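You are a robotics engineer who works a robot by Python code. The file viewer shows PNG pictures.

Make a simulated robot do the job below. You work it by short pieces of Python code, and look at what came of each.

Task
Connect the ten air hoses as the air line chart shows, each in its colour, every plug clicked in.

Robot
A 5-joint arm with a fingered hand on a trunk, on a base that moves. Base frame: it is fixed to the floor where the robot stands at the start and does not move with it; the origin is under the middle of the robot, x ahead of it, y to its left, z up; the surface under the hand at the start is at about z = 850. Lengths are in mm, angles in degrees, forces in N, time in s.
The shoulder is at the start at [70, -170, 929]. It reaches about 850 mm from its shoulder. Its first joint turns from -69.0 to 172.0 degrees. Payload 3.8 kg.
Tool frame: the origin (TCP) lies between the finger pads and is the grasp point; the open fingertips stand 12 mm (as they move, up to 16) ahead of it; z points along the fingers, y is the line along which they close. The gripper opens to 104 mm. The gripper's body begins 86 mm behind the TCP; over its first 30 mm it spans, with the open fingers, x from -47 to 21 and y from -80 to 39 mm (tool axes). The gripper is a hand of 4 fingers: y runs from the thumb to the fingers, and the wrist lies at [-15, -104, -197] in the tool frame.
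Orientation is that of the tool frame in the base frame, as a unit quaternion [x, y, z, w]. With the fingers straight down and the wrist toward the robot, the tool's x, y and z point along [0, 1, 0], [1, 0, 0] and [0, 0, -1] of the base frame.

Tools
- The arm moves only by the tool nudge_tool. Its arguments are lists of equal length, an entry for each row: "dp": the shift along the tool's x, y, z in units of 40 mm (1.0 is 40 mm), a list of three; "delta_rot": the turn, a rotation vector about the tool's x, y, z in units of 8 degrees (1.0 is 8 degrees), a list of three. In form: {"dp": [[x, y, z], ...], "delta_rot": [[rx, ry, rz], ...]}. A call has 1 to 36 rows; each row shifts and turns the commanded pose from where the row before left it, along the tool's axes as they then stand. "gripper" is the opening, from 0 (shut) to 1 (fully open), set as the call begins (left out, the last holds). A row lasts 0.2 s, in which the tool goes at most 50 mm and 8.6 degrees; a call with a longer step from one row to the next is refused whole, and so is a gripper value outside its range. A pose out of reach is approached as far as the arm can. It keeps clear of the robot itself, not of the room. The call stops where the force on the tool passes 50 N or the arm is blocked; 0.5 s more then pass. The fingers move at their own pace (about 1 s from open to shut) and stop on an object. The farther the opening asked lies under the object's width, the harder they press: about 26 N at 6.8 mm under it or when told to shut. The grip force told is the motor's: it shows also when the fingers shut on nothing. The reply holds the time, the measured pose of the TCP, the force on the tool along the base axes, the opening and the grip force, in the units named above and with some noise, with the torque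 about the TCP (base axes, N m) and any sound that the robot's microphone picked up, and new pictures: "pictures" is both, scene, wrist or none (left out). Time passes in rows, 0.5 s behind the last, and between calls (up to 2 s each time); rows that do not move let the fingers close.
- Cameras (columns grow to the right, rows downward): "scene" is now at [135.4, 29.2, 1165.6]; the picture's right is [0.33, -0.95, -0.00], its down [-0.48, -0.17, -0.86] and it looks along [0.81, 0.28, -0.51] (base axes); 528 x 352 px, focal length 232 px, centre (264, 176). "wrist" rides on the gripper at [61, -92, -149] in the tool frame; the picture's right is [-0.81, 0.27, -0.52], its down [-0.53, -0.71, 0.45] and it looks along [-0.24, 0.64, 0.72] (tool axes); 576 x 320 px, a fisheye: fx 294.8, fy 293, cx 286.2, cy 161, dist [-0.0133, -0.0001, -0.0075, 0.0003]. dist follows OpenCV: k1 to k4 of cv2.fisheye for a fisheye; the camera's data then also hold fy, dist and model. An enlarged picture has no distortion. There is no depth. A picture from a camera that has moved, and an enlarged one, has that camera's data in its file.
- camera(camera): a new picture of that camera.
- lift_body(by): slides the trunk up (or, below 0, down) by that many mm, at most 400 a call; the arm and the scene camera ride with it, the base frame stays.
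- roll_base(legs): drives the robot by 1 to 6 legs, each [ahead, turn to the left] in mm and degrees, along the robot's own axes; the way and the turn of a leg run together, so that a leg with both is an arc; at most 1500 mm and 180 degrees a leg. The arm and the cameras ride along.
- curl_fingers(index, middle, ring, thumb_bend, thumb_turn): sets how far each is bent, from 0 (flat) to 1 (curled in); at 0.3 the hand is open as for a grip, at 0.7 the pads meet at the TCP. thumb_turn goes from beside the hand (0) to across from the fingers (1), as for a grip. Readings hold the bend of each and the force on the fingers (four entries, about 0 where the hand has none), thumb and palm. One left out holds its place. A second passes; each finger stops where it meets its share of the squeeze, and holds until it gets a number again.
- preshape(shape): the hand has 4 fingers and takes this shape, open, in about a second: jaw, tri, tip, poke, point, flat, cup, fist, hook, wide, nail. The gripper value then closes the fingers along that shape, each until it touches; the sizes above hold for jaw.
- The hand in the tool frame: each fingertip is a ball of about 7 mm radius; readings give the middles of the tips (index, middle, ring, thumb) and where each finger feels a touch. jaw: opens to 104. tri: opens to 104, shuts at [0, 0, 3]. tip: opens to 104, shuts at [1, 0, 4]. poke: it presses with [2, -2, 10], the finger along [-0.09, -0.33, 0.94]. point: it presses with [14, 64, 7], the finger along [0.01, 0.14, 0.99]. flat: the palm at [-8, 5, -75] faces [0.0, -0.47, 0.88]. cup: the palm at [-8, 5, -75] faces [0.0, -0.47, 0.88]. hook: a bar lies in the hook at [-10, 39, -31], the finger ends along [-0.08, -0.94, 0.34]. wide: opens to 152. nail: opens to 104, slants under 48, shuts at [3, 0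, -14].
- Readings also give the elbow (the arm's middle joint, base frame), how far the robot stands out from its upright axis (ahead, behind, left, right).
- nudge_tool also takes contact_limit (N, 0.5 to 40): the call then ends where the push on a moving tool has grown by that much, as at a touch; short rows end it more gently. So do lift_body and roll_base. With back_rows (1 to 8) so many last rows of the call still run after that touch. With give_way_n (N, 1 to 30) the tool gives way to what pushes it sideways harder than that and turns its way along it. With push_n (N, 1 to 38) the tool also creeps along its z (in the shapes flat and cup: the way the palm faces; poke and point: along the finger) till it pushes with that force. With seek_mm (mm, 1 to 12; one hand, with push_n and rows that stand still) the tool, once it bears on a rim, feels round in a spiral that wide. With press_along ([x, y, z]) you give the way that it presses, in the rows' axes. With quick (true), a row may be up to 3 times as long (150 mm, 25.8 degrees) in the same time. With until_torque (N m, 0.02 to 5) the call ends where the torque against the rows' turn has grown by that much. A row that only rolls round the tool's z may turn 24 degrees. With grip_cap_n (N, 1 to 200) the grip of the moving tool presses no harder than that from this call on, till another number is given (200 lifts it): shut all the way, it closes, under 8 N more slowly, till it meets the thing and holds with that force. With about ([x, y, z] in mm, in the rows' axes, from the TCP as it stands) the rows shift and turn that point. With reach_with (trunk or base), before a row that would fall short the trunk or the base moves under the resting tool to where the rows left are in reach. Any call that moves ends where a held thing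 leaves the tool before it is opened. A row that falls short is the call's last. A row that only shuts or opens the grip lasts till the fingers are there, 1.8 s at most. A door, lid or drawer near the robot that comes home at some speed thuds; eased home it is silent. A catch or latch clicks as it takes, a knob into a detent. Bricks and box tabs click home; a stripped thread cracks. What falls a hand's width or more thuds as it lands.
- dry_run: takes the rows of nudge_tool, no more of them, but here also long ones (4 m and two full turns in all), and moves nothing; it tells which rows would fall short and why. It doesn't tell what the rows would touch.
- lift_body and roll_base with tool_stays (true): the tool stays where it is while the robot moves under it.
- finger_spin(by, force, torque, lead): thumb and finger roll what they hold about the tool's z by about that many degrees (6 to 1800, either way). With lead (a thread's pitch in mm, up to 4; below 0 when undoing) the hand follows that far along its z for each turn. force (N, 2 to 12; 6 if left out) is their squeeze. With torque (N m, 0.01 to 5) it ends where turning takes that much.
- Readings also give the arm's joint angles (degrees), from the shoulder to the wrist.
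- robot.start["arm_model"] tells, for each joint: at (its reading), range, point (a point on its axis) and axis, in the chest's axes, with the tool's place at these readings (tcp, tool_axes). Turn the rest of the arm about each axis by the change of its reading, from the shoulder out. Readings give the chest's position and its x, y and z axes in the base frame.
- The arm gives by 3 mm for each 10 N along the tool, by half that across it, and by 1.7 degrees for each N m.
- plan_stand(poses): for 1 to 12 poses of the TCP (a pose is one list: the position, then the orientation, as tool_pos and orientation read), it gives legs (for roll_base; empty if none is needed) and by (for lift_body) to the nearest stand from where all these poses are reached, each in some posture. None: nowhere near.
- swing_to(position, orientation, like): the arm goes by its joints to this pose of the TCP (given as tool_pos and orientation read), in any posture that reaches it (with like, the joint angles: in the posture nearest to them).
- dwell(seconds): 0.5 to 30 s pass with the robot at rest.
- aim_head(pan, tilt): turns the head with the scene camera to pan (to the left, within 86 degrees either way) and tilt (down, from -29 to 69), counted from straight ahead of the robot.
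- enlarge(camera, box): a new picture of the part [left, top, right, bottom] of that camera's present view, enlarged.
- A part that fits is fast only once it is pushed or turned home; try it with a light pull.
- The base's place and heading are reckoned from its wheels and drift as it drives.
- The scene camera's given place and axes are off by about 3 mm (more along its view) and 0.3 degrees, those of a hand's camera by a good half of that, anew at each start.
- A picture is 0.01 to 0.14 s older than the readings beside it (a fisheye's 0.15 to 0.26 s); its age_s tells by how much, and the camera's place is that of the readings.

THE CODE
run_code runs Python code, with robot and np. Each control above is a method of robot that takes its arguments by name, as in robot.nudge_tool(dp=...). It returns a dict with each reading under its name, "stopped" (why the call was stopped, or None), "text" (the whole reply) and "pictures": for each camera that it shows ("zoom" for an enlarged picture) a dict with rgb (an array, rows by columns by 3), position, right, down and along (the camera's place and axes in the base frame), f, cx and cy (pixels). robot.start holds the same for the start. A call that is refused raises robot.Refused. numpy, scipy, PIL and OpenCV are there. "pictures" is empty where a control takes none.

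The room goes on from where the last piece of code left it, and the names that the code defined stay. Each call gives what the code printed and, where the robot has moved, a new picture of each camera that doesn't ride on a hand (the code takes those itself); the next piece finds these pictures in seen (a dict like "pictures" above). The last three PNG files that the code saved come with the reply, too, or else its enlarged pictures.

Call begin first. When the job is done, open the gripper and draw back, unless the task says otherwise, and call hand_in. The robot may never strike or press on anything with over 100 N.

Request:
begin()

```text
The code runs in /workdir/runs/start0.
time_s: 0.0
tool_pos: [633.7, -169.2, 1152.4]
orientation: [0.707, 0.707, 0.0, 0.001]
force: [-1.2, -0.2, 0.2]
ft_torque: [0.0, 0.02, 0.01]
width: 103.6
finger_force: 0.1
shape: jaw
bend: [0.3, 0.3, 0.3, 0.3, 0.97]
finger forces: [0.1, 0.0, 0.1, 0.0, 0.0, 0.1]
fingertips: [[6.4, 57.7, 3.4], [-11.6, 58.8, 3.7], [-28.2, 59.1, 0.5], [-0.2, -59.0, 2.7]]
joint angles: [124.0, 1.4, 0.0, 18.6, 0.0, -105.6, -1.4]
elbow: [334.0, -177.9, 1143.3]
trunk travel left (down, up): [-381.0, 559.0]
robot x, y, heading: [2.6, 2.1, -0.3]
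stands out: [711.0, 272.0, 309.0, 309.0]
chest position: [-0.5, -0.8, 928.2]
chest axes: [[1.0, 0.0, -0.0001], [0.0, 1.0, 0.0001], [0.0001, -0.0001, 1.0]]
head pan, tilt: [19.0, 30.5]
at 0 s; pictures: scene
```

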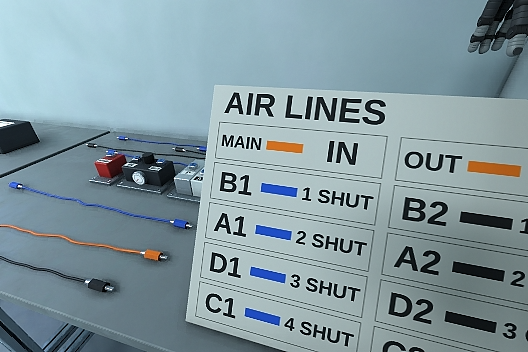

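```python
import numpy as np, cv2, time, json
from PIL import Image
print({k:v for k,v in robot.start.items() if k not in ('pictures','text')})
def save(p,name,s=1):
    im=Image.fromarray(p['rgb'] if isinstance(p,dict) else p)
    if s!=1: im=im.resize((int(im.width*s),int(im.height*s)),Image.LANCZOS)
    im.save(name)
r=robot.aim_head(pan=-8,tilt=38); save(r['pictures']['scene'],'a.png',2)
print({k:v for k,v in r['pictures']['scene'].items() if k!='rgb'})
r=robot.camera(camera='wrist'); save(r['pictures']['wrist'],'b.png',2)
print({k:v for k,v in r['pictures']['wrist'].items() if k!='rgb'})
```

```text
{'stopped': None, 'time_s': 0.0, 'tool_pos': [633.7, -169.2, 1152.4], 'orientation': [0.707, 0.707, 0.0, 0.001], 'force': [-1.2, -0.2, 0.2], 'ft_torque': [0.0, 0.02, 0.01], 'width': 103.6, 'finger_force': 0.1, 'shape': 'jaw', 'bend': [0.3, 0.3, 0.3, 0.3, 0.97], 'finger forces': [0.1, 0.0, 0.1, 0.0, 0.0, 0.1], 'fingertips': [[6.4, 57.7, 3.4], [-11.6, 58.8, 3.7], [-28.2, 59.1, 0.5], [-0.2, -59.0, 2.7]], 'joint angles': [124.0, 1.4, 0.0, 18.6, 0.0, -105.6, -1.4], 'elbow': [334.0, -177.9, 1143.3], 'trunk travel left (down, up)': [-381.0, 559.0], 'robot x, y, heading': [2.6, 2.1, -0.3], 'stands out': [711.0, 272.0, 309.0, 309.0], 'chest position': [-0.5, -0.8, 928.2], 'chest axes': [[1.0, 0.0, -0.0001], [0.0, 1.0, 0.0001], [0.0001, -0.0001, 1.0]], 'head pan, tilt': [19.0, 30.5], 'arm_model': {'at': [124.01, 1.37, 0.0, 18.6, 0.0, -105.61, -1.36], 'range': [[-66.0, 170.0], [-23.0, 147.0], [0.0, 0.0], [2.0, 144.0], [0.0, 0.0], [-115.0, 115.0], [-172.0, 172.0]], 'point': [[70.0, -100.3, 0.1], [70.0, -169.5, 0.1], [154.4, -171.9, 57.0], [334.7, -177.5, 214.5], [413.4, -179.8, 268.6], [530.4, -184.1, 421.7], [563.5, -184.2, 377.8]], 'axis': [[0.0, -1.0, 0.0001], [0.5593, -0.0001,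 -0.8289], [0.0, 0.0, 0.0], [-0.0197, -0.9997, -0.0132], [0.0, 0.0, 0.0], [-0.0197, -0.9997, -0.0132], [0.6019, -0.0013, -0.7986]], 'slides': [False, False, False, False, False, False, False], 'tcp': [634.8, -169.4, 224.4], 'tool_axes': [[0.0008, 1.0, -0.0011], [1.0, -0.0008, 0.0001], [0.0001, -0.0011, -1.0]]}}
{'position': array([ 135.5,  -12.3, 1153.9]), 'right': array([-1.404e-01, -9.901e-01, -1.000e-04]), 'down': array([-0.6103,  0.0866, -0.7874]), 'along': array([ 0.7796, -0.1105, -0.6164]), 'f': 232.5, 'cx': 264.0, 'cy': 176.0, 'age_s': 0.083}
{'position': array([ 543. , -109.8, 1303.5]), 'right': array([ 0.2741, -0.8105,  0.5177]), 'down': array([-0.7132, -0.5325, -0.4559]), 'along': array([ 0.6452, -0.2442, -0.7239]), 'f': 294.8, 'cx': 286.2, 'cy': 161.0, 'fy': 293.0, 'dist': array([-0.0133, -0.0001, -0.0075,  0.0003]), 'model': 'fisheye', 'age_s': 0.167}
at 1 s; pictures: scene, a.png, b.png
```

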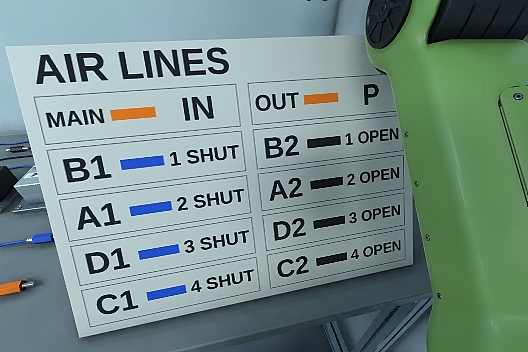

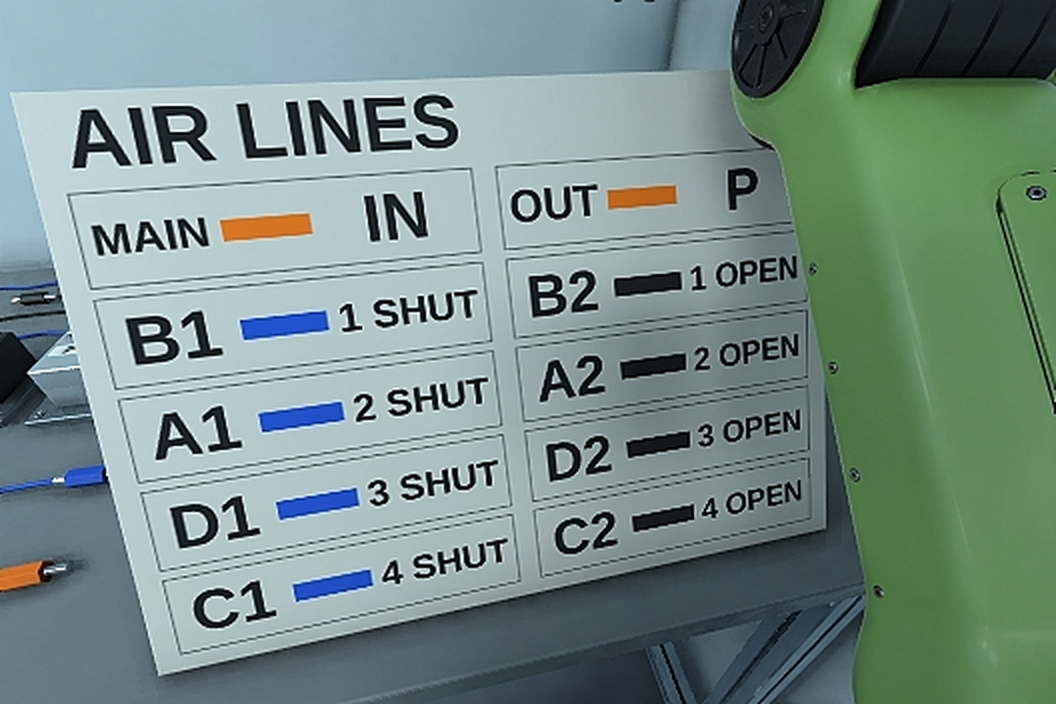

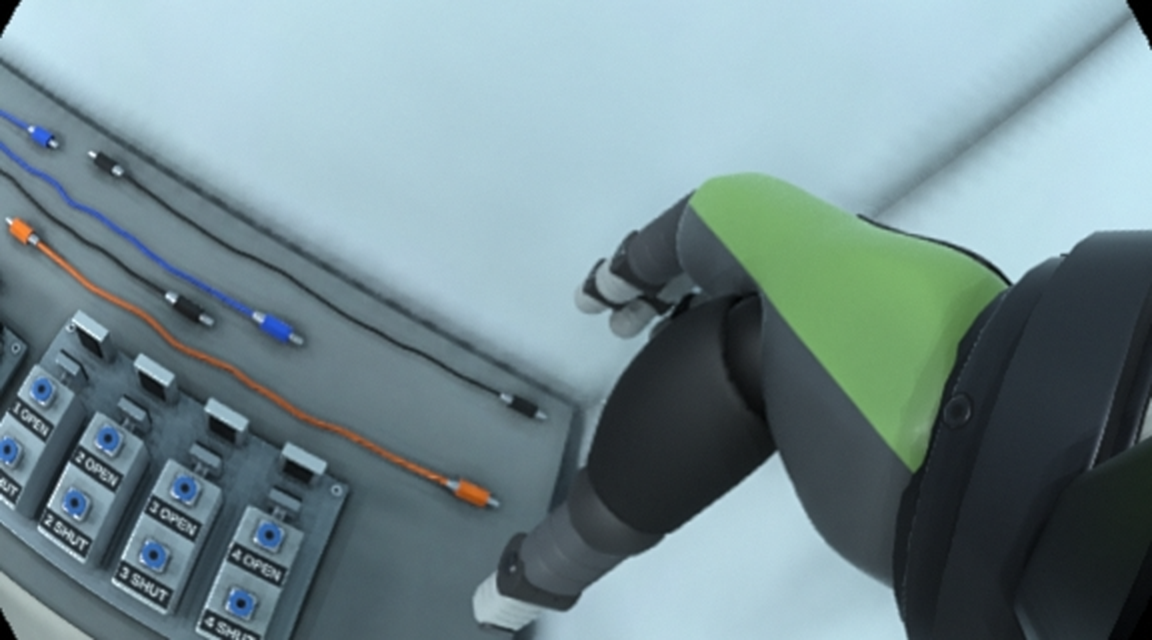

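```python
r=robot.lift_body(by=300); print(r['text'])
r=robot.aim_head(pan=15,tilt=50); save(r['pictures']['scene'],'a.png',2)
print({k:v for k,v in r['pictures']['scene'].items() if k!='rgb'})
r=robot.aim_head(pan=50,tilt=45); save(r['pictures']['scene'],'b.png',2)
r=robot.camera(camera='wrist'); save(r['pictures']['wrist'],'c.png',2)
```

```text
time_s: 5.3
tool_pos: [635.4, -171.6, 1452.6]
orientation: [0.707, 0.707, 0.0, 0.001]
force: [-0.8, 0.7, -0.7]
ft_torque: [-0.02, -0.03, -0.02]
width: 103.6
finger_force: 0.0
shape: jaw
bend: [0.3, 0.3, 0.3, 0.3, 0.97]
finger forces: [0.0, 0.0, 0.0, 0.0, 0.1, 0.1]
fingertips: [[6.4, 57.7, 3.4], [-11.6, 58.8, 3.7], [-28.2, 59.1, 0.5], [-0.2, -59.0, 2.7]]
joint angles: [123.9, 1.4, 0.0, 18.8, 0.0, -105.7, -1.4]
elbow: [336.4, -181.5, 1442.9]
trunk travel left (down, up): [-681.0, 259.0]
robot x, y, heading: [2.6, 2.1, -0.3]
stands out: [711.0, 272.0, 309.0, 309.0]
chest position: [1.8, -0.1, 1228.3]
chest axes: [[1.0, 0.0, 0.0004], [0.0, 1.0, 0.0002], [-0.0004, -0.0002, 1.0]]
head pan, tilt: [-8.1, 38.1]
{'position': array([ 124.6,   19.8, 1437. ]), 'right': array([ 2.589e-01, -9.659e-01, -2.000e-04]), 'down': array([-0.7398, -0.1982, -0.643 ]), 'along': array([ 0.621 ,  0.1666, -0.7659]), 'f': 232.5, 'cx': 264.0, 'cy': 176.0, 'age_s': 0.082}
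at 8 s; pictures: scene, a.png, b.png, c.png
```

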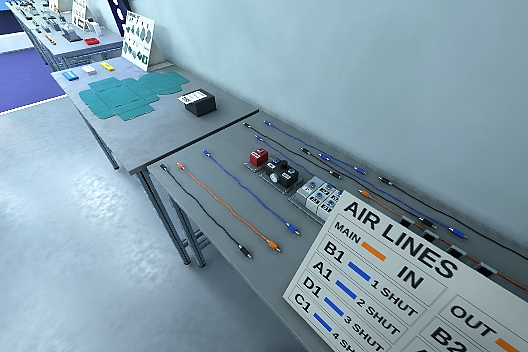

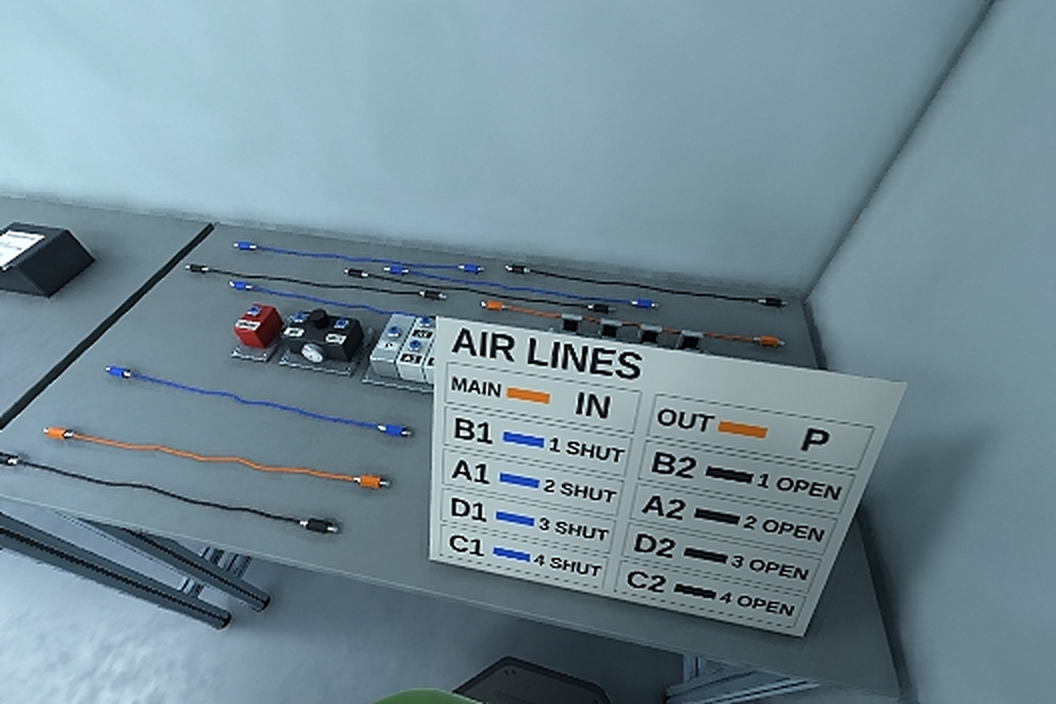

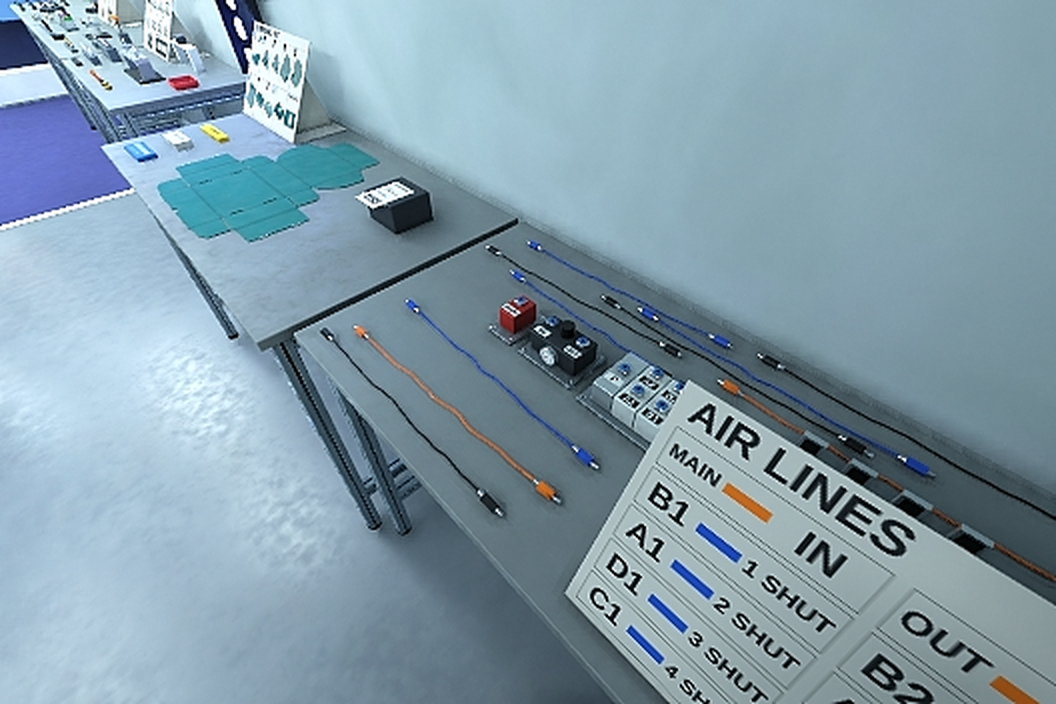

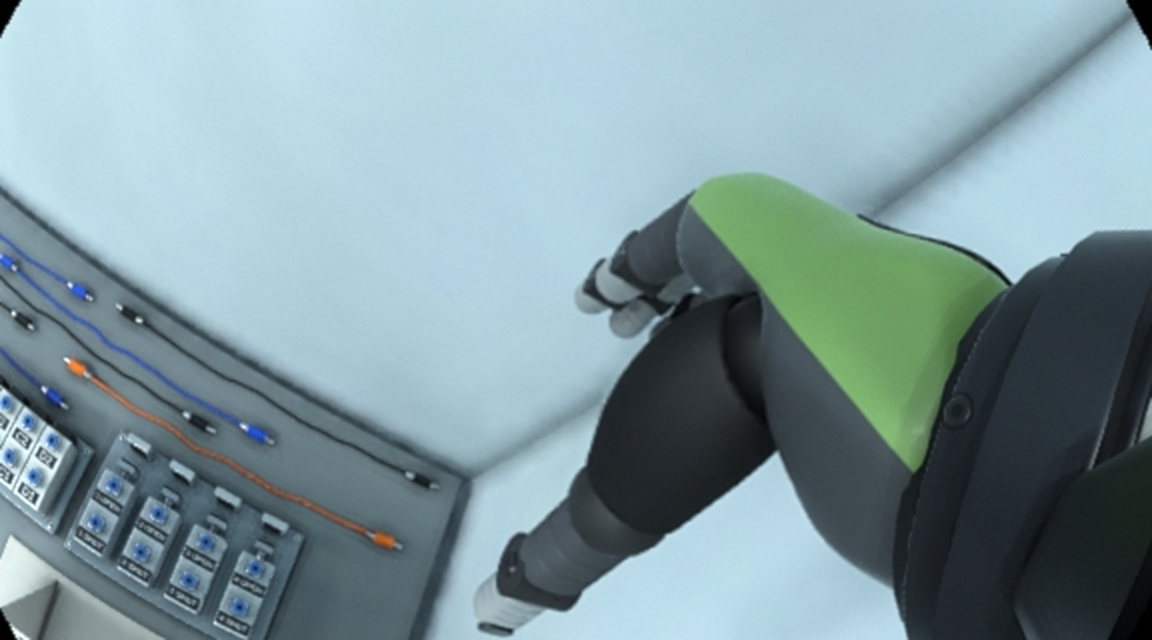

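```python
from scipy.spatial.transform import Rotation as Rot
np.set_printoptions(precision=2,suppress=True,linewidth=160)
def ray(p,u,v):
    if p.get('model')=='fisheye':
        K=np.array([[p['f'],0,p['cx']],[0,p['fy'],p['cy']],[0,0,1]])
        x,y=cv2.fisheye.undistortPoints(np.array([[[u,v]]],float),K,np.array(p['dist']))[0,0]
    else:
        x=(u-p['cx'])/p['f']; y=(v-p['cy'])/p.get('fy',p['f'])
    d=np.array(p['along'])+x*np.array(p['right'])+y*np.array(p['down'])
    return np.array(p['position'],float),d/np.linalg.norm(d)
def onz(p,u,v,z):
    o,d=ray(p,u,v); return o+d*(z-o[2])/d[2]
def proj(p,X):
    X=np.atleast_2d(X)-np.array(p['position'])
    c=np.stack([X@p['right'],X@p['down'],X@p['along']],1)
    if p.get('model')=='fisheye':
        r=np.hypot(c[:,0],c[:,1]); th=np.arctan2(r,c[:,2]); k=p['dist']
        td=th*(1+k[0]*th**2+k[1]*th**4+k[2]*th**6+k[3]*th**8)
        o=np.stack([p['cx']+p['f']*td*c[:,0]/np.maximum(r,1e-9),p['cy']+p['fy']*td*c[:,1]/np.maximum(r,1e-9)],1)
    else:
        o=np.stack([p['cx']+p['f']*c[:,0]/c[:,2],p['cy']+p.get('fy',p['f'])*c[:,1]/c[:,2]],1)
    return o.squeeze()
def tri(rays):
    A=np.zeros((3,3));b=np.zeros(3)
    for o,d in rays:
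        M=np.eye(3)-np.outer(d,d);A+=M;b+=M@o
    X=np.linalg.solve(A,b)
    return X,[float(np.linalg.norm(np.cross(X-o,d))) for o,d in rays]
r=robot.aim_head(pan=25,tilt=50); P0=r['pictures']['scene']; save(P0,'a.png',2)
z=robot.enlarge(camera='scene',box=[140,160,290,260]); print(z['text']); Z=z['pictures']['zoom']; print({k:(v if k!='rgb' else v.shape) for k,v in Z.items()}); save(Z,'b.png')
z=robot.enlarge(camera='scene',box=[180,220,268,290]); Z2=z['pictures']['zoom']; save(Z2,'c.png'); print(Z2['rgb'].shape)
```

```text
3.52 times; it has an f, cx and cy of its own
{'position': array([ 119.9,   32.4, 1436.9]), 'right': array([ 0.42, -0.91, -0.  ]), 'down': array([-0.69, -0.32, -0.64]), 'along': array([ 0.58,  0.27, -0.77]), 'f': 818.5, 'cx': 436.5, 'cy': 56.3, 'age_s': 0.088, 'rgb': (352, 528, 3)}
(352, 528, 3)
at 9 s; pictures: scene, a.png, b.png, c.png
```

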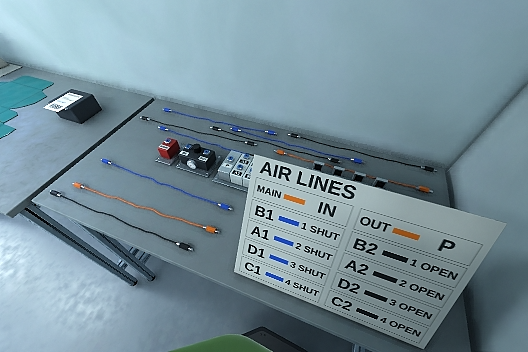

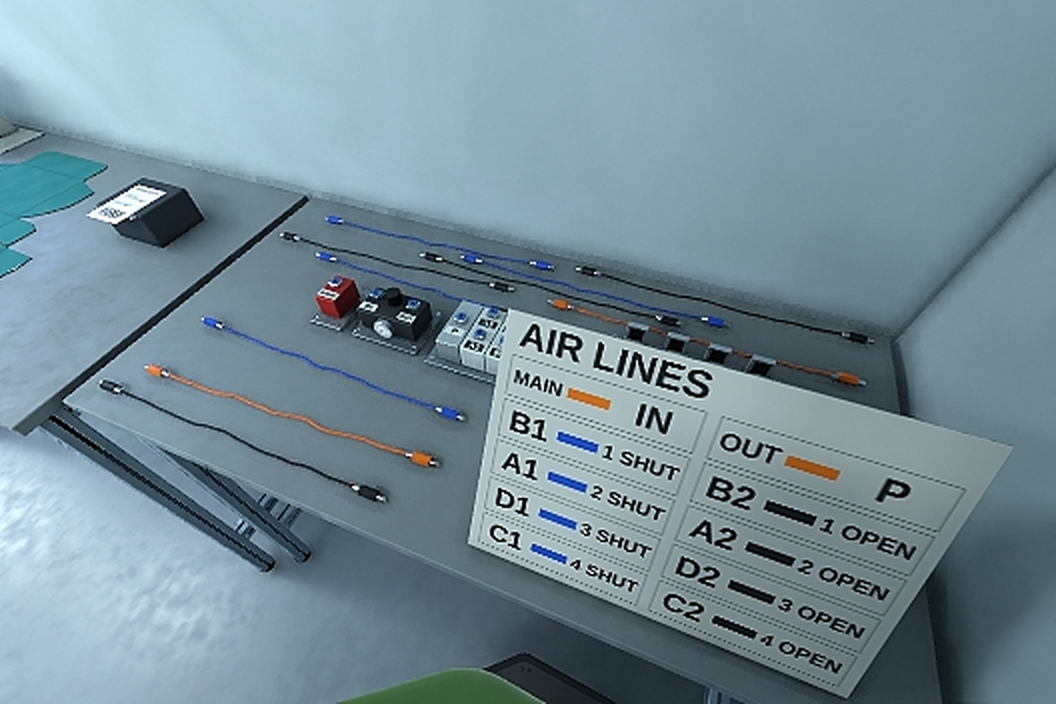

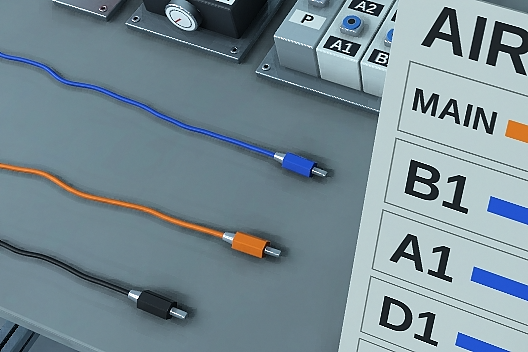

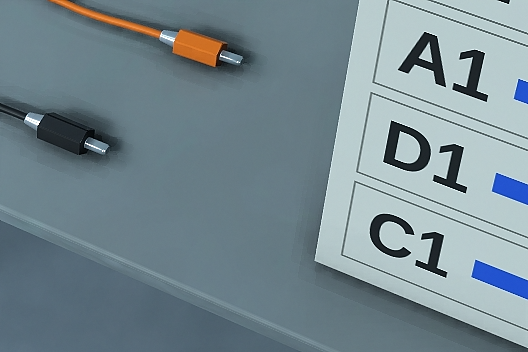

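```python
for n,(u,v) in dict(chartBL=(469,545),chartBR=(848,698),tableFL=(62,403),tableBL=(310,199),tableBR=(888,337),edge=(480,585),
  k1a=(112,387),k1b=(370,493),o1a=(157,371),o1b=(423,459),b1a=(212,322),b1b=(450,412),b2a=(326,257),k2a=(289,236),k2b=(500,286),b3a=(334,219),b3b=(542,265),
  k3a=(430,257),k3b=(668,321),b4a=(471,260),b4b=(714,322),k4a=(588,271),k4b=(857,338),o2a=(561,304),o2b=(848,379),red=(330,322),valve=(440,362)).items():
    print(n,onz(P0,u/2,v/2,850 if n[0] in 'cte' else 858))
print(robot.start['pictures']['scene']['position'])
S0=robot.start['pictures']['scene']
print(tri([ray(S0,215,85),ray(P0,509/2,309/2)]))
print(tri([ray(S0,186,321),ray(P0,469/2,545/2)]))
print(tri([ray(S0,152,255),ray(P0,423/2,459/2)]))
print(tri([ray(S0,179,223),ray(P0,450/2,412/2)]))
print(tri([ray(S0,97,285),ray(P0,370/2,493/2)]))
```

```text
chartBL [256.1  175.75 850.  ]
chartBR [ 288.04 -247.2   850.  ]
tableFL [176.73 834.97 850.  ]
tableBL [766.47 881.97 850.  ]
tableBR [ 853.31 -297.12  850.  ]
edge [222.38 141.86 850.  ]
k1a [226.81 784.21 858.  ]
k1b [256.74 322.38 858.  ]
o1a [277.18 749.29 858.  ]
o1b [326.49 286.92 858.  ]
b1a [390.29 757.95 858.  ]
b1b [406.88 292.88 858.  ]
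b2a [611.59 699.41 858.  ]
k2a [632.88 814.16 858.  ]
k2b [681.15 351.89 858.  ]
b3a [719.47 770.35 858.  ]
b3b [768.68 306.07 858.  ]
k3a [697.9  514.76 858.  ]
k3b [724.25  49.19 858.  ]
b4a [723.91 437.42 858.  ]
b4b [755.35 -22.94 858.  ]
k4a [789.59 219.65 858.  ]
k4b [ 818.94 -245.78  858.  ]
o2a [684.93 231.91 858.  ]
o2b [ 719.71 -234.17  858.  ]
red [476.11 574.38 858.  ]
valve [480.91 356.28 858.  ]
[ 135.4   29.2 1165.6]
(array([ 404.71,  186.12, 1116.49]), [0.05185671077143559, 0.05185671077146011])
(array([253.19, 172.68, 862.56]), [0.00012299779739543968, 0.0001229977974331971])
(array([323.36, 285.19, 863.5 ]), [1.3445723847054751, 1.344572384705569])
(array([403.68, 292.36, 861.69]), [1.7729052771667593, 1.772905277166764])
(array([253.53, 318.6 , 866.28]), [1.2996792876727823, 1.2996792876727137])
at 9 s; pictures: none, as the robot has not moved
```

```python
ims=[];PV={}
for pan,tilt in [(0,69),(70,69),(-70,69),(-86,30),(86,30),(-45,20)]:
    r=robot.aim_head(pan=pan,tilt=tilt); PV[(pan,tilt)]=r['pictures']['scene']; ims.append(r['pictures']['scene']['rgb'])
save(np.vstack([np.hstack(ims[0:2]),np.hstack(ims[2:4]),np.hstack(ims[4:6])]),'a.png',1.3)
r=robot.aim_head(pan=25,tilt=50)
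```

```text
at 24 s; pictures: scene, a.png
```

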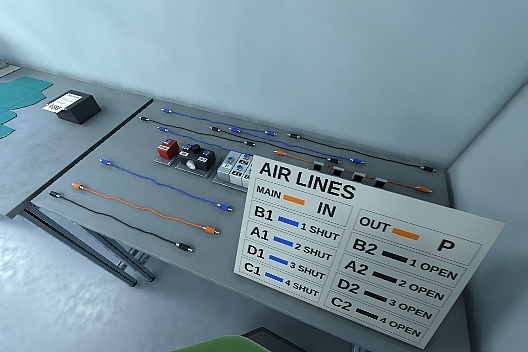

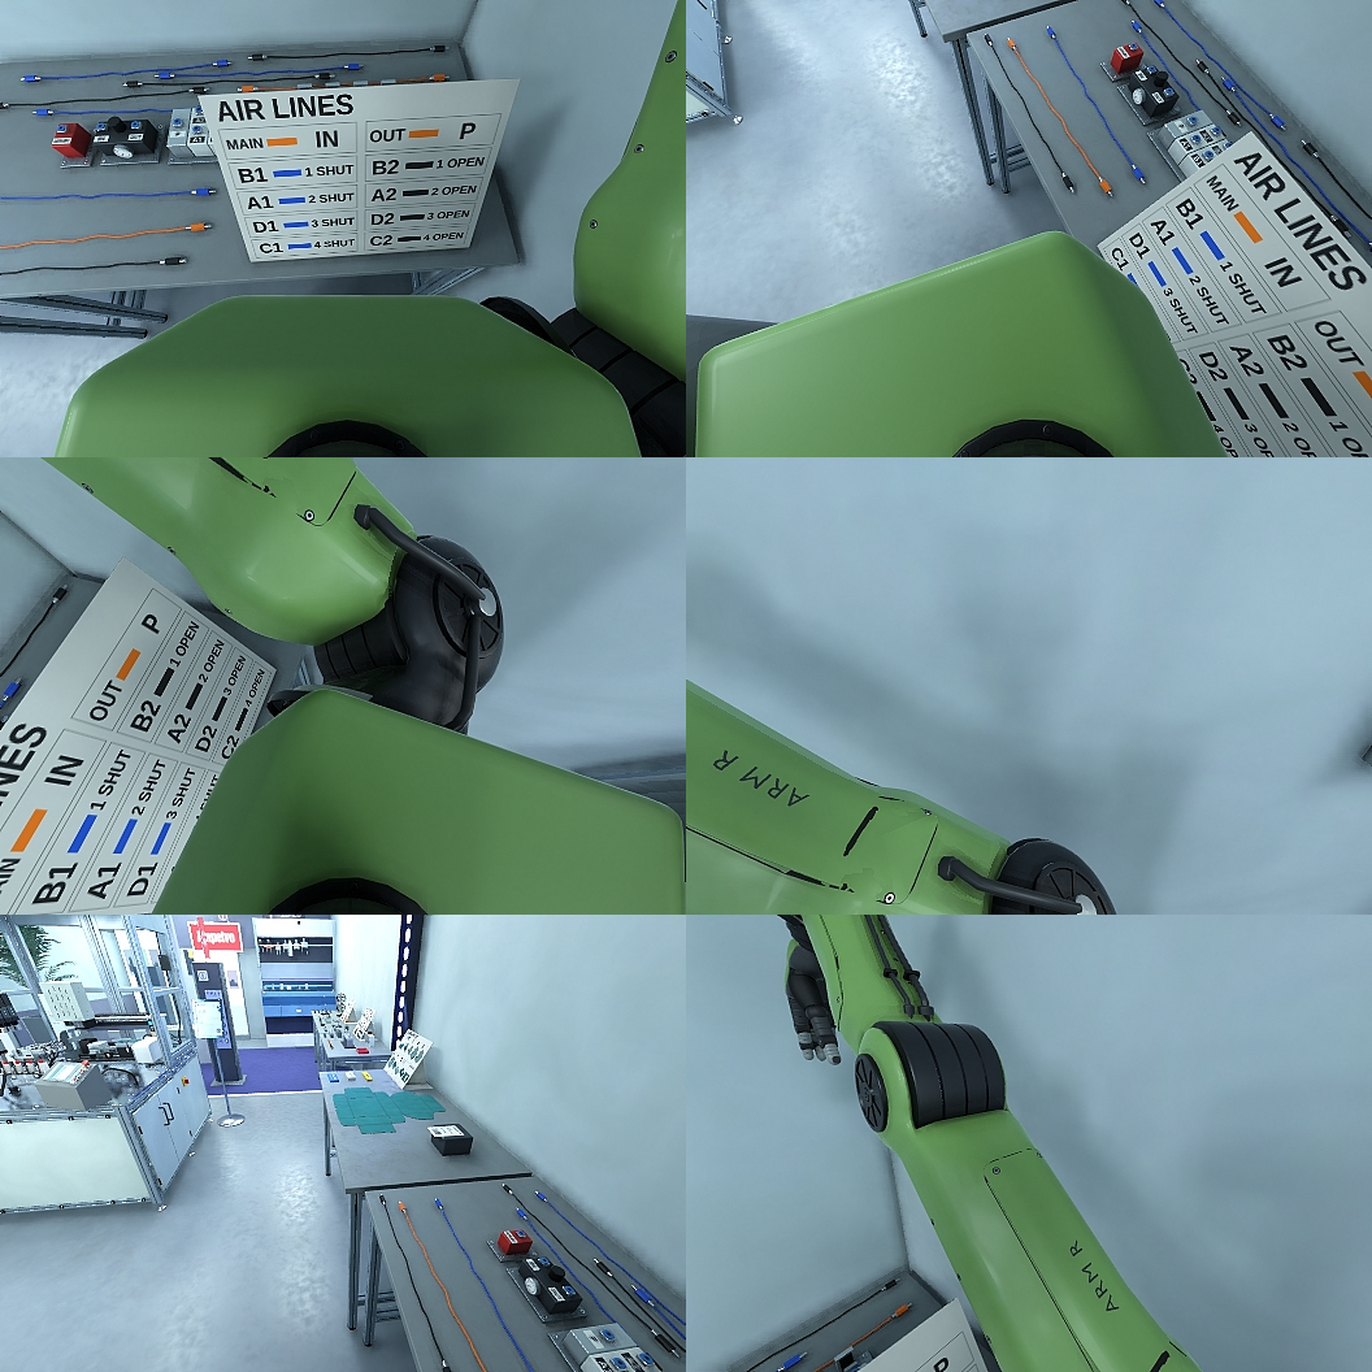

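```python
lib = r'''
import numpy as np, cv2, time, json, pickle
from PIL import Image, ImageDraw
from scipy.spatial.transform import Rotation as Rot
from scipy.optimize import least_squares
AM=robot.start['arm_model']
JI=[0,1,3,5,6]
Q0=np.array(AM['at'])[JI]; JP=np.array(AM['point'])[JI]; JA=np.array(AM['axis'])[JI]; JA=JA/np.linalg.norm(JA,axis=1)[:,None]
QLO=np.array(AM['range'])[JI,0]; QHI=np.array(AM['range'])[JI,1]
TCP0=np.array(AM['tcp']); TR0=Rot.from_matrix(np.array(AM['tool_axes']).T).as_matrix()
def rotax(a,deg):
    t=np.radians(deg);c,s=np.cos(t),np.sin(t);x,y,z=a;C=1-c
    return np.array([[c+x*x*C,x*y*C-z*s,x*z*C+y*s],[y*x*C+z*s,c+y*y*C,y*z*C-x*s],[z*x*C-y*s,z*y*C+x*s,c+z*z*C]])
def Rz(d): return rotax((0,0,1),d)
def Rx(d): return rotax((1,0,0),d)
def Ry(d): return rotax((0,1,0),d)
def unit(v): v=np.array(v,float); return v/np.linalg.norm(v)
def fkc(q,full=False):
    R=np.eye(3);t=np.zeros(3);pts=[];axs=[]
    for i in range(5):
        pts.append(R@JP[i]+t); axs.append(R@JA[i])
        Ri=rotax(JA[i],q[i]-Q0[i]); t=t+R@(JP[i]-Ri@JP[i]); R=R@Ri
    if full: return R@TCP0+t,R@TR0,np.array(pts),np.array(axs)
    return R@TCP0+t,R@TR0
def fk(q,ch,full=False):
    c,C=ch
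    if full:
        p,R,pts,axs=fkc(q,True); return c+C@p,C@R,c+pts@C.T,axs@C.T
    p,R=fkc(q); return c+C@p,C@R
def chest(r): return np.array(r['chest position']),Rot.from_matrix(np.array(r['chest axes']).T).as_matrix()
def qof(r): return np.array(r['joint angles'])[JI]
def q7(q): 
    o=np.zeros(7);o[JI]=q;return [float(x) for x in o]
def pose(r): return np.array(r['tool_pos']),Rot.from_quat(r['orientation']).as_matrix()
def rv(R): return np.degrees(Rot.from_matrix(R).as_rotvec())
def mrv(v): return Rot.from_rotvec(np.radians(v)).as_matrix()
'''
open('lib1.py','w').write(lib); exec(lib)
r=robot.dwell(seconds=0.5); print(r['text'])
p,R=fk(qof(r),chest(r)); print(p,rv(pose(r)[1].T@R))
p,R,pts,axs=fkc(Q0,True); print('roll axis in tool',R.T@axs[4],'wrist',R.T@(pts[3]-p),R.T@(pts[4]-p))
print(fkc([0,0,0,0,0],True))
print(robot.dry_run(dp=[[0,0,0]],delta_rot=[[0,2,0]])['text'])
```

```text
time_s: 24.2
tool_pos: [635.2, -168.6, 1452.6]
orientation: [0.708, 0.706, 0.0, 0.001]
force: [0.5, 0.9, -0.4]
mean force: [-0.04, 0.16, 0.14]
ft_torque: [-0.04, -0.03, 0.0]
width: 103.6
finger_force: 0.1
shape: jaw
bend: [0.3, 0.3, 0.3, 0.3, 0.97]
finger forces: [0.1, 0.0, 0.1, 0.0, 0.0, 0.0]
fingertips: [[6.4, 57.7, 3.4], [-11.6, 58.8, 3.7], [-28.2, 59.1, 0.5], [-0.2, -59.0, 2.7]]
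joint angles: [123.8, 1.3, 0.0, 18.9, 0.0, -105.8, -1.3]
elbow: [336.7, -179.1, 1442.5]
trunk travel left (down, up): [-681.0, 259.0]
robot x, y, heading: [2.6, 2.1, -0.3]
stands out: [711.0, 272.0, 309.0, 309.0]
chest position: [2.3, -0.1, 1228.3]
chest axes: [[1.0, 0.0, -0.0001], [0.0, 1.0, 0.0001], [0.0001, -0.0001, 1.0]]
head pan, tilt: [24.9, 50.0]
[ 637.25 -168.76 1451.78] [ 0.18  0.02 -0.13]
roll axis in tool [0.  0.6 0.8] wrist [ -15.   -104.37 -197.29] [ -15.03  -71.27 -153.39]
(array([  34.61, -154.44, -843.24]), array([[ 0. ,  0.8, -0.6],
       [ 1. , -0. ,  0. ],
       [-0. , -0.6, -0.8]]), array([[  70.  , -100.3 ,    0.1 ],
       [  69.99, -169.5 ,    0.11],
       [  99.66, -169.44, -339.33],
       [  69.97, -169.44, -622.86],
       [  69.98, -169.46, -677.84]]), array([[ 0., -1.,  0.],
       [-1., -0.,  0.],
       [-0., -1., -0.],
       [-0., -1., -0.],
       [ 0.,  0., -1.]]))
would fall short: row 1 (row 1: joint 3 at its end (1 is at the shoulder); short by 0.0 mm and 15.0 degrees; no clear posture reaches the last pose from here; with reach_with the robot looks for a place from which the rows are in reach)
fingertips at the last pose, as now bent (base frame): [[693.0, -163.0, 1452.0], [694.0, -179.0, 1446.0], [694.0, -197.0, 1445.0], [576.0, -169.0, 1451.0]]
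at 24 s; pictures: scene
```

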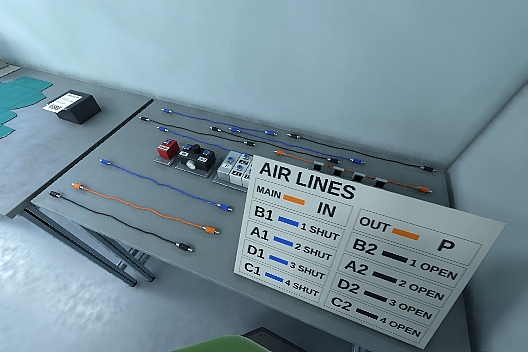

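```python
lib2 = r'''
ST={}
def upd(r):
    if 'tool_pos' in r: ST['r']=r
    return r
def brief(r,extra=''):
    print(f"t={r['time_s']} pos={r['tool_pos']} q={qof(r)} F={r.get('mean force',r['force'])} w={r['width']} ff={r['finger_force']} stop={r['stopped']} "+' '.join(f'{k}={r[k]}' for k in r if 'sound' in k or 'heard' in k)+extra)
def now(t=0.5): return upd(robot.dwell(seconds=t))
def swing(q,ch=None):
    ch=ch or chest(ST['r']); p,R=fk(q,ch)
    r=upd(robot.swing_to(position=p.tolist(),orientation=Rot.from_matrix(R).as_quat().tolist(),like=q7(q))); return r
def cam(c='wrist'): return robot.camera(camera=c)['pictures'][c]
def zoom(c,box): return robot.enlarge(camera=c,box=[float(b) for b in box])['pictures']['zoom']
def ikgen(fun,q0,ch,reg=0.002):
    q0=np.clip(np.array(q0,float),QLO+0.6,QHI-0.6)
    def f(q):
        p,R=fk(q,ch); return np.r_[fun(p,R),reg*(q-q0)]
    s=least_squares(f,q0,bounds=(QLO+0.5,QHI-0.5)); p,R=fk(s.x,ch)
    return s.x,float(np.linalg.norm(fun(p,R)))
CAMP=np.array([61,-92,-149.]); CAMA=unit([-0.24,0.64,0.72]); ROLL=np.array([0,.6,.8])
'''
open('lib2.py','w').write(lib2); exec(lib2)
r=upd(robot.lift_body(by=170)); brief(r)
ch=chest(r)
tgt=np.array([570,-50,900.])
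def f(p,R):
    c=p+R@CAMP; a=R@CAMA
    return np.r_[c-[600,-50,1330],200*(a-unit(tgt-c))]
for q0 in ([70,0,40,-110,0],[70,-10,40,-110,-60],[70,-10,40,-110,60]):
    q,e=ikgen(f,q0,ch); print(q,e,fk(q,ch,True)[0],fk(q,ch,True)[2][2:4].ravel())
```

```text
t=26.8 pos=[636.2, -170.4, 1622.4] q=[ 124.     1.3   18.5 -105.5   -1.3] F=[0.7, -0.8, 0.2] w=103.8 ff=0.1 stop=None 
[  79.4   -11.25   13.27 -110.4   -64.38] 6.2534363709192355 [ 594.07  -85.44 1148.24] [ 403.47 -104.8  1365.96  682.73  -49.61 1350.48]
[  79.4   -11.25   13.27 -110.4   -64.38] 6.253436359650128 [ 594.08  -85.44 1148.24] [ 403.47 -104.8  1365.97  682.73  -49.61 1350.48]
[  79.4   -11.25   13.27 -110.4   -64.38] 6.253436406459281 [ 594.07  -85.44 1148.24] [ 403.47 -104.8  1365.96  682.73  -49.61 1350.48]
at 27 s; pictures: scene
```

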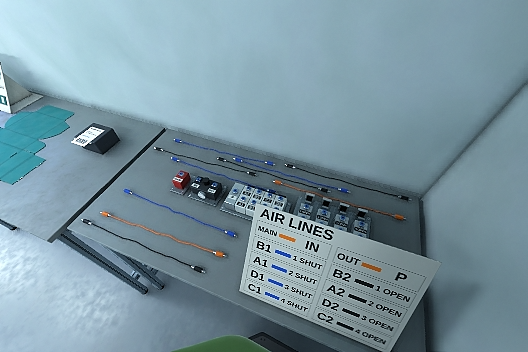

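```python
r=upd(robot.lift_body(by=80)); brief(r)
r=upd(robot.aim_head(pan=20,tilt=58)); P1=r['pictures']['scene']
ZA=[]
for X in ([560,520,900],[580,230,900],[620,-50,900]):
    u,v=proj(P1,X); ZA.append(zoom('scene',[u-44,v-29.3,u+44,v+29.3]))
for z,n in zip(ZA,'abc'): save(z,n+'.png',2)
```

```text
t=28.3 pos=[635.2, -169.9, 1702.3] q=[ 124.     1.4   18.6 -105.6   -1.4] F=[0.6, -0.3, -0.3] w=103.8 ff=0.0 stop=None
at 29 s; pictures: scene, a.png, b.png, c.png
```

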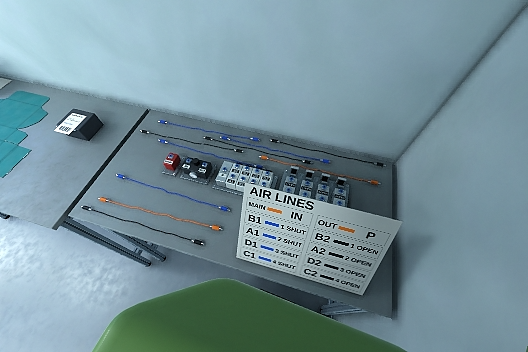

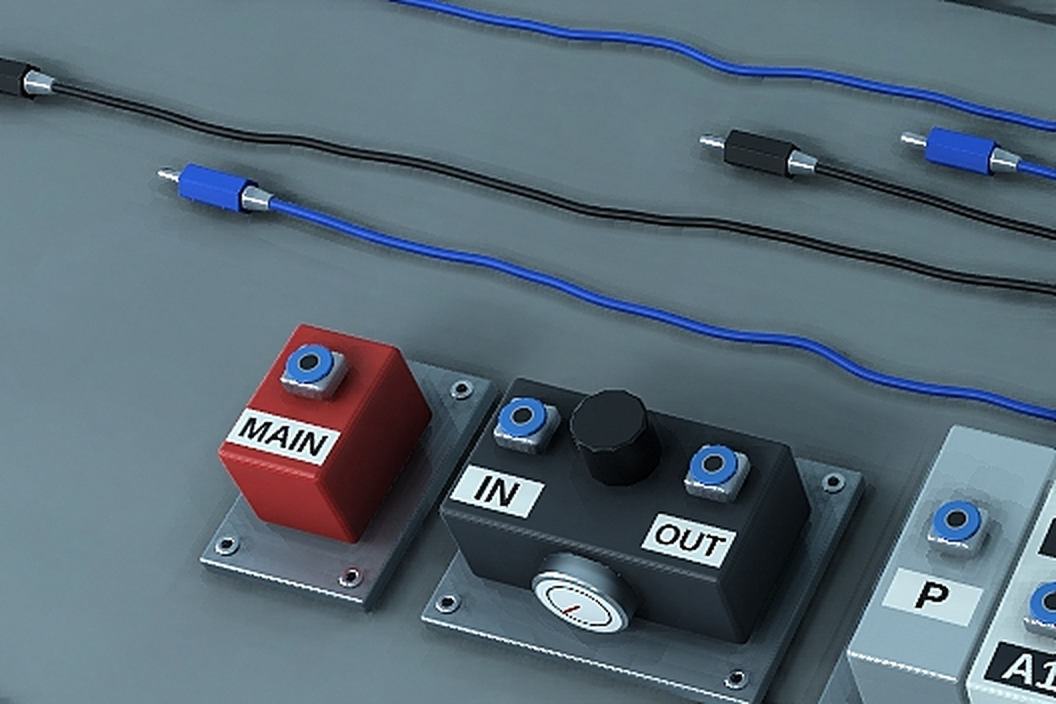

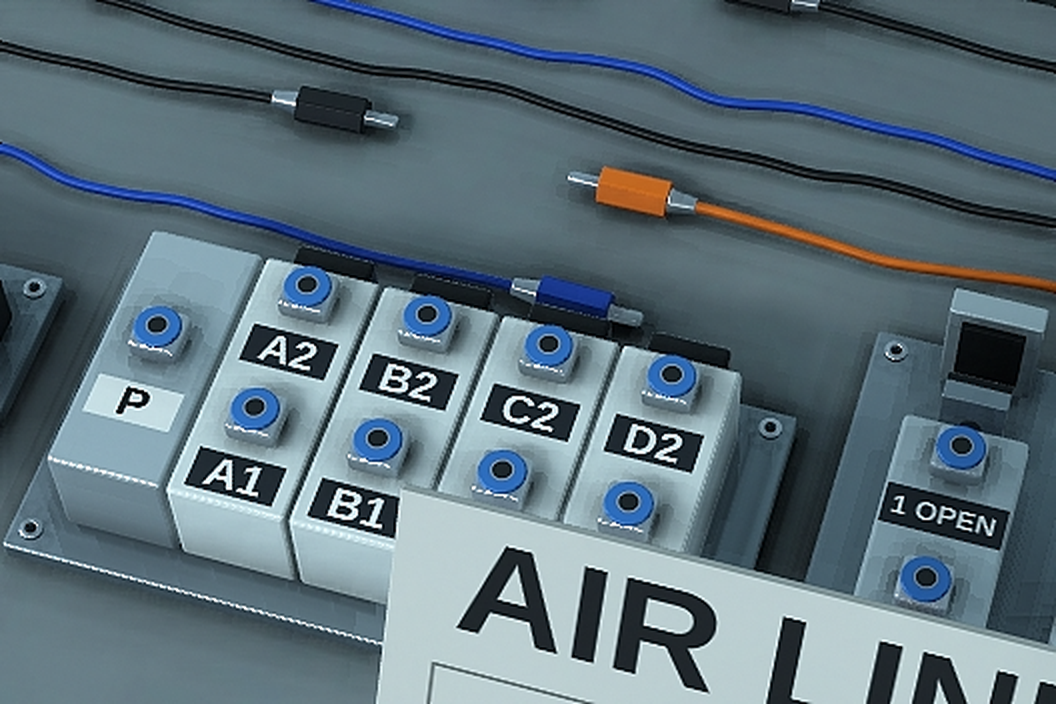

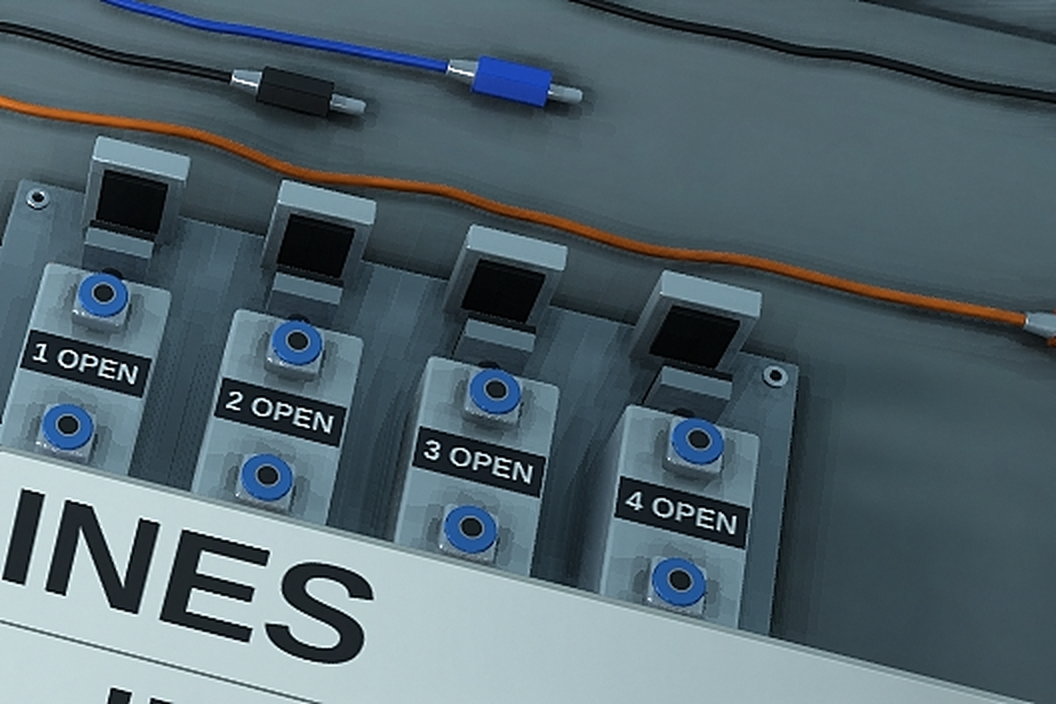

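```python
ch=chest(ST['r'])
tgt=np.array([580,30,900.])
def f(p,R):
    c=p+R@CAMP; a=R@CAMA
    return np.r_[c-[570,0,1380],200*(a-unit(tgt-c))]
q,e=ikgen(f,[70,-10,40,-110,-60],ch); print(q,e,fk(q,ch,True)[0],fk(q,ch,True)[2][2:4].ravel())
r=swing(q); brief(r); print(r['text'])
W1=cam(); save(W1,'a.png',2)
```

```text
[  67.99  -16.46   31.78 -112.92  -60.29] 4.103279514433515e-05 [ 583.03  -22.27 1196.37] [ 382.26  -73.73 1383.7   656.97   -0.98 1406.43]
t=31.9 pos=[585.2, -22.3, 1196.2] q=[  67.8  -16.5   32.3 -113.1  -60.5] F=[1.0, 0.3, -0.1] w=103.8 ff=0.0 stop=None 
time_s: 31.9
tool_pos: [585.2, -22.3, 1196.2]
orientation: [0.073, 0.938, -0.306, -0.149]
force: [1.0, 0.3, -0.1]
ft_torque: [0.0, -0.02, 0.01]
width: 103.8
finger_force: 0.0
shape: jaw
bend: [0.3, 0.3, 0.3, 0.3, 0.97]
finger forces: [0.0, 0.1, 0.0, 0.0, 0.1, 0.0]
fingertips: [[6.4, 57.7, 3.4], [-11.6, 58.8, 3.7], [-28.2, 59.1, 0.5], [-0.2, -59.0, 2.7]]
joint angles: [67.8, -16.5, 0.0, 32.3, 0.0, -113.1, -60.5]
elbow: [384.2, -73.6, 1382.6]
trunk travel left (down, up): [-931.0, 9.0]
robot x, y, heading: [2.6, 2.1, -0.3]
stands out: [710.0, 272.0, 309.0, 309.0]
chest position: [-0.8, -0.5, 1478.2]
chest axes: [[1.0, 0.0, -0.0001], [0.0, 1.0, 0.0], [0.0001, 0.0, 1.0]]
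head pan, tilt: [20.1, 58.0]
at 32 s; pictures: scene, a.png
```

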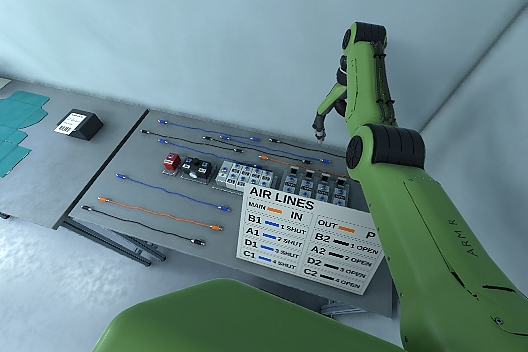

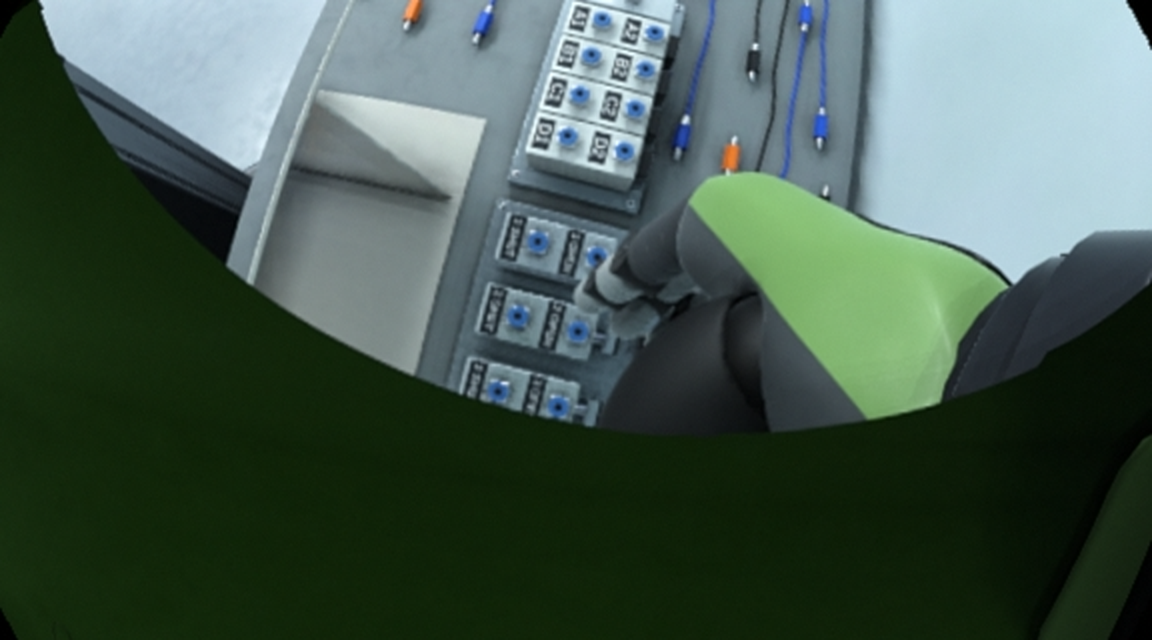

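```python
lib3 = r'''
def rows_from(poses,start):
    p0,R0=start; dp=[];dr=[]
    for p,R in poses:
        dp.append((R0.T@(p-p0)/40).tolist()); dr.append((rv(R0.T@R)/8).tolist()); p0,R0=p,R
    return dp,dr
def qpath(qs,ch,mm=30,deg=6):
    out=[]
    for a,b in zip(qs[:-1],qs[1:]):
        a=np.array(a,float);b=np.array(b,float)
        T=np.linspace(0,1,41); P=[fk(a+(b-a)*t,ch) for t in T]
        m=max(max(np.linalg.norm(P[i+1][0]-P[i][0])/mm,np.linalg.norm(rv(P[i][1].T@P[i+1][1]))/deg) for i in range(40))*40
        n=max(1,int(np.ceil(m)))
        out+=[fk(a+(b-a)*t,ch) for t in np.linspace(0,1,n+1)[1:]]
    return out
def goq(qs,mm=30,deg=6,**kw):
    r=ST['r']; ch=chest(r); q=qof(r)
    if np.ndim(qs)==1: qs=[qs]
    P=qpath([q]+list(qs),ch,mm,deg)
    dp,dr=rows_from(P,fk(q,ch))
    for i in range(0,len(dp),36):
        r=upd(robot.nudge_tool(dp=dp[i:i+36],delta_rot=dr[i:i+36],**kw))
        if r['stopped']: break
    return r
'''
open('lib3.py','w').write(lib3); exec(lib3)
q=[60,-14,40,-100,10]; print(fk(q,ch)[0])
r=goq(q); brief(r); print(r['chest position'])
W1=cam(); save(W1,'a.png',2)
```

```text
[ 608.92    9.6  1146.01]
t=35.0 pos=[609.6, 9.7, 1144.6] q=[  59.7  -14.    40.4 -100.3   10.1] F=[-0.3, 0.3, 0.3] w=103.8 ff=0.1 stop=None 
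[-0.7, -0.5, 1478.2]
at 35 s; pictures: scene, a.png
```

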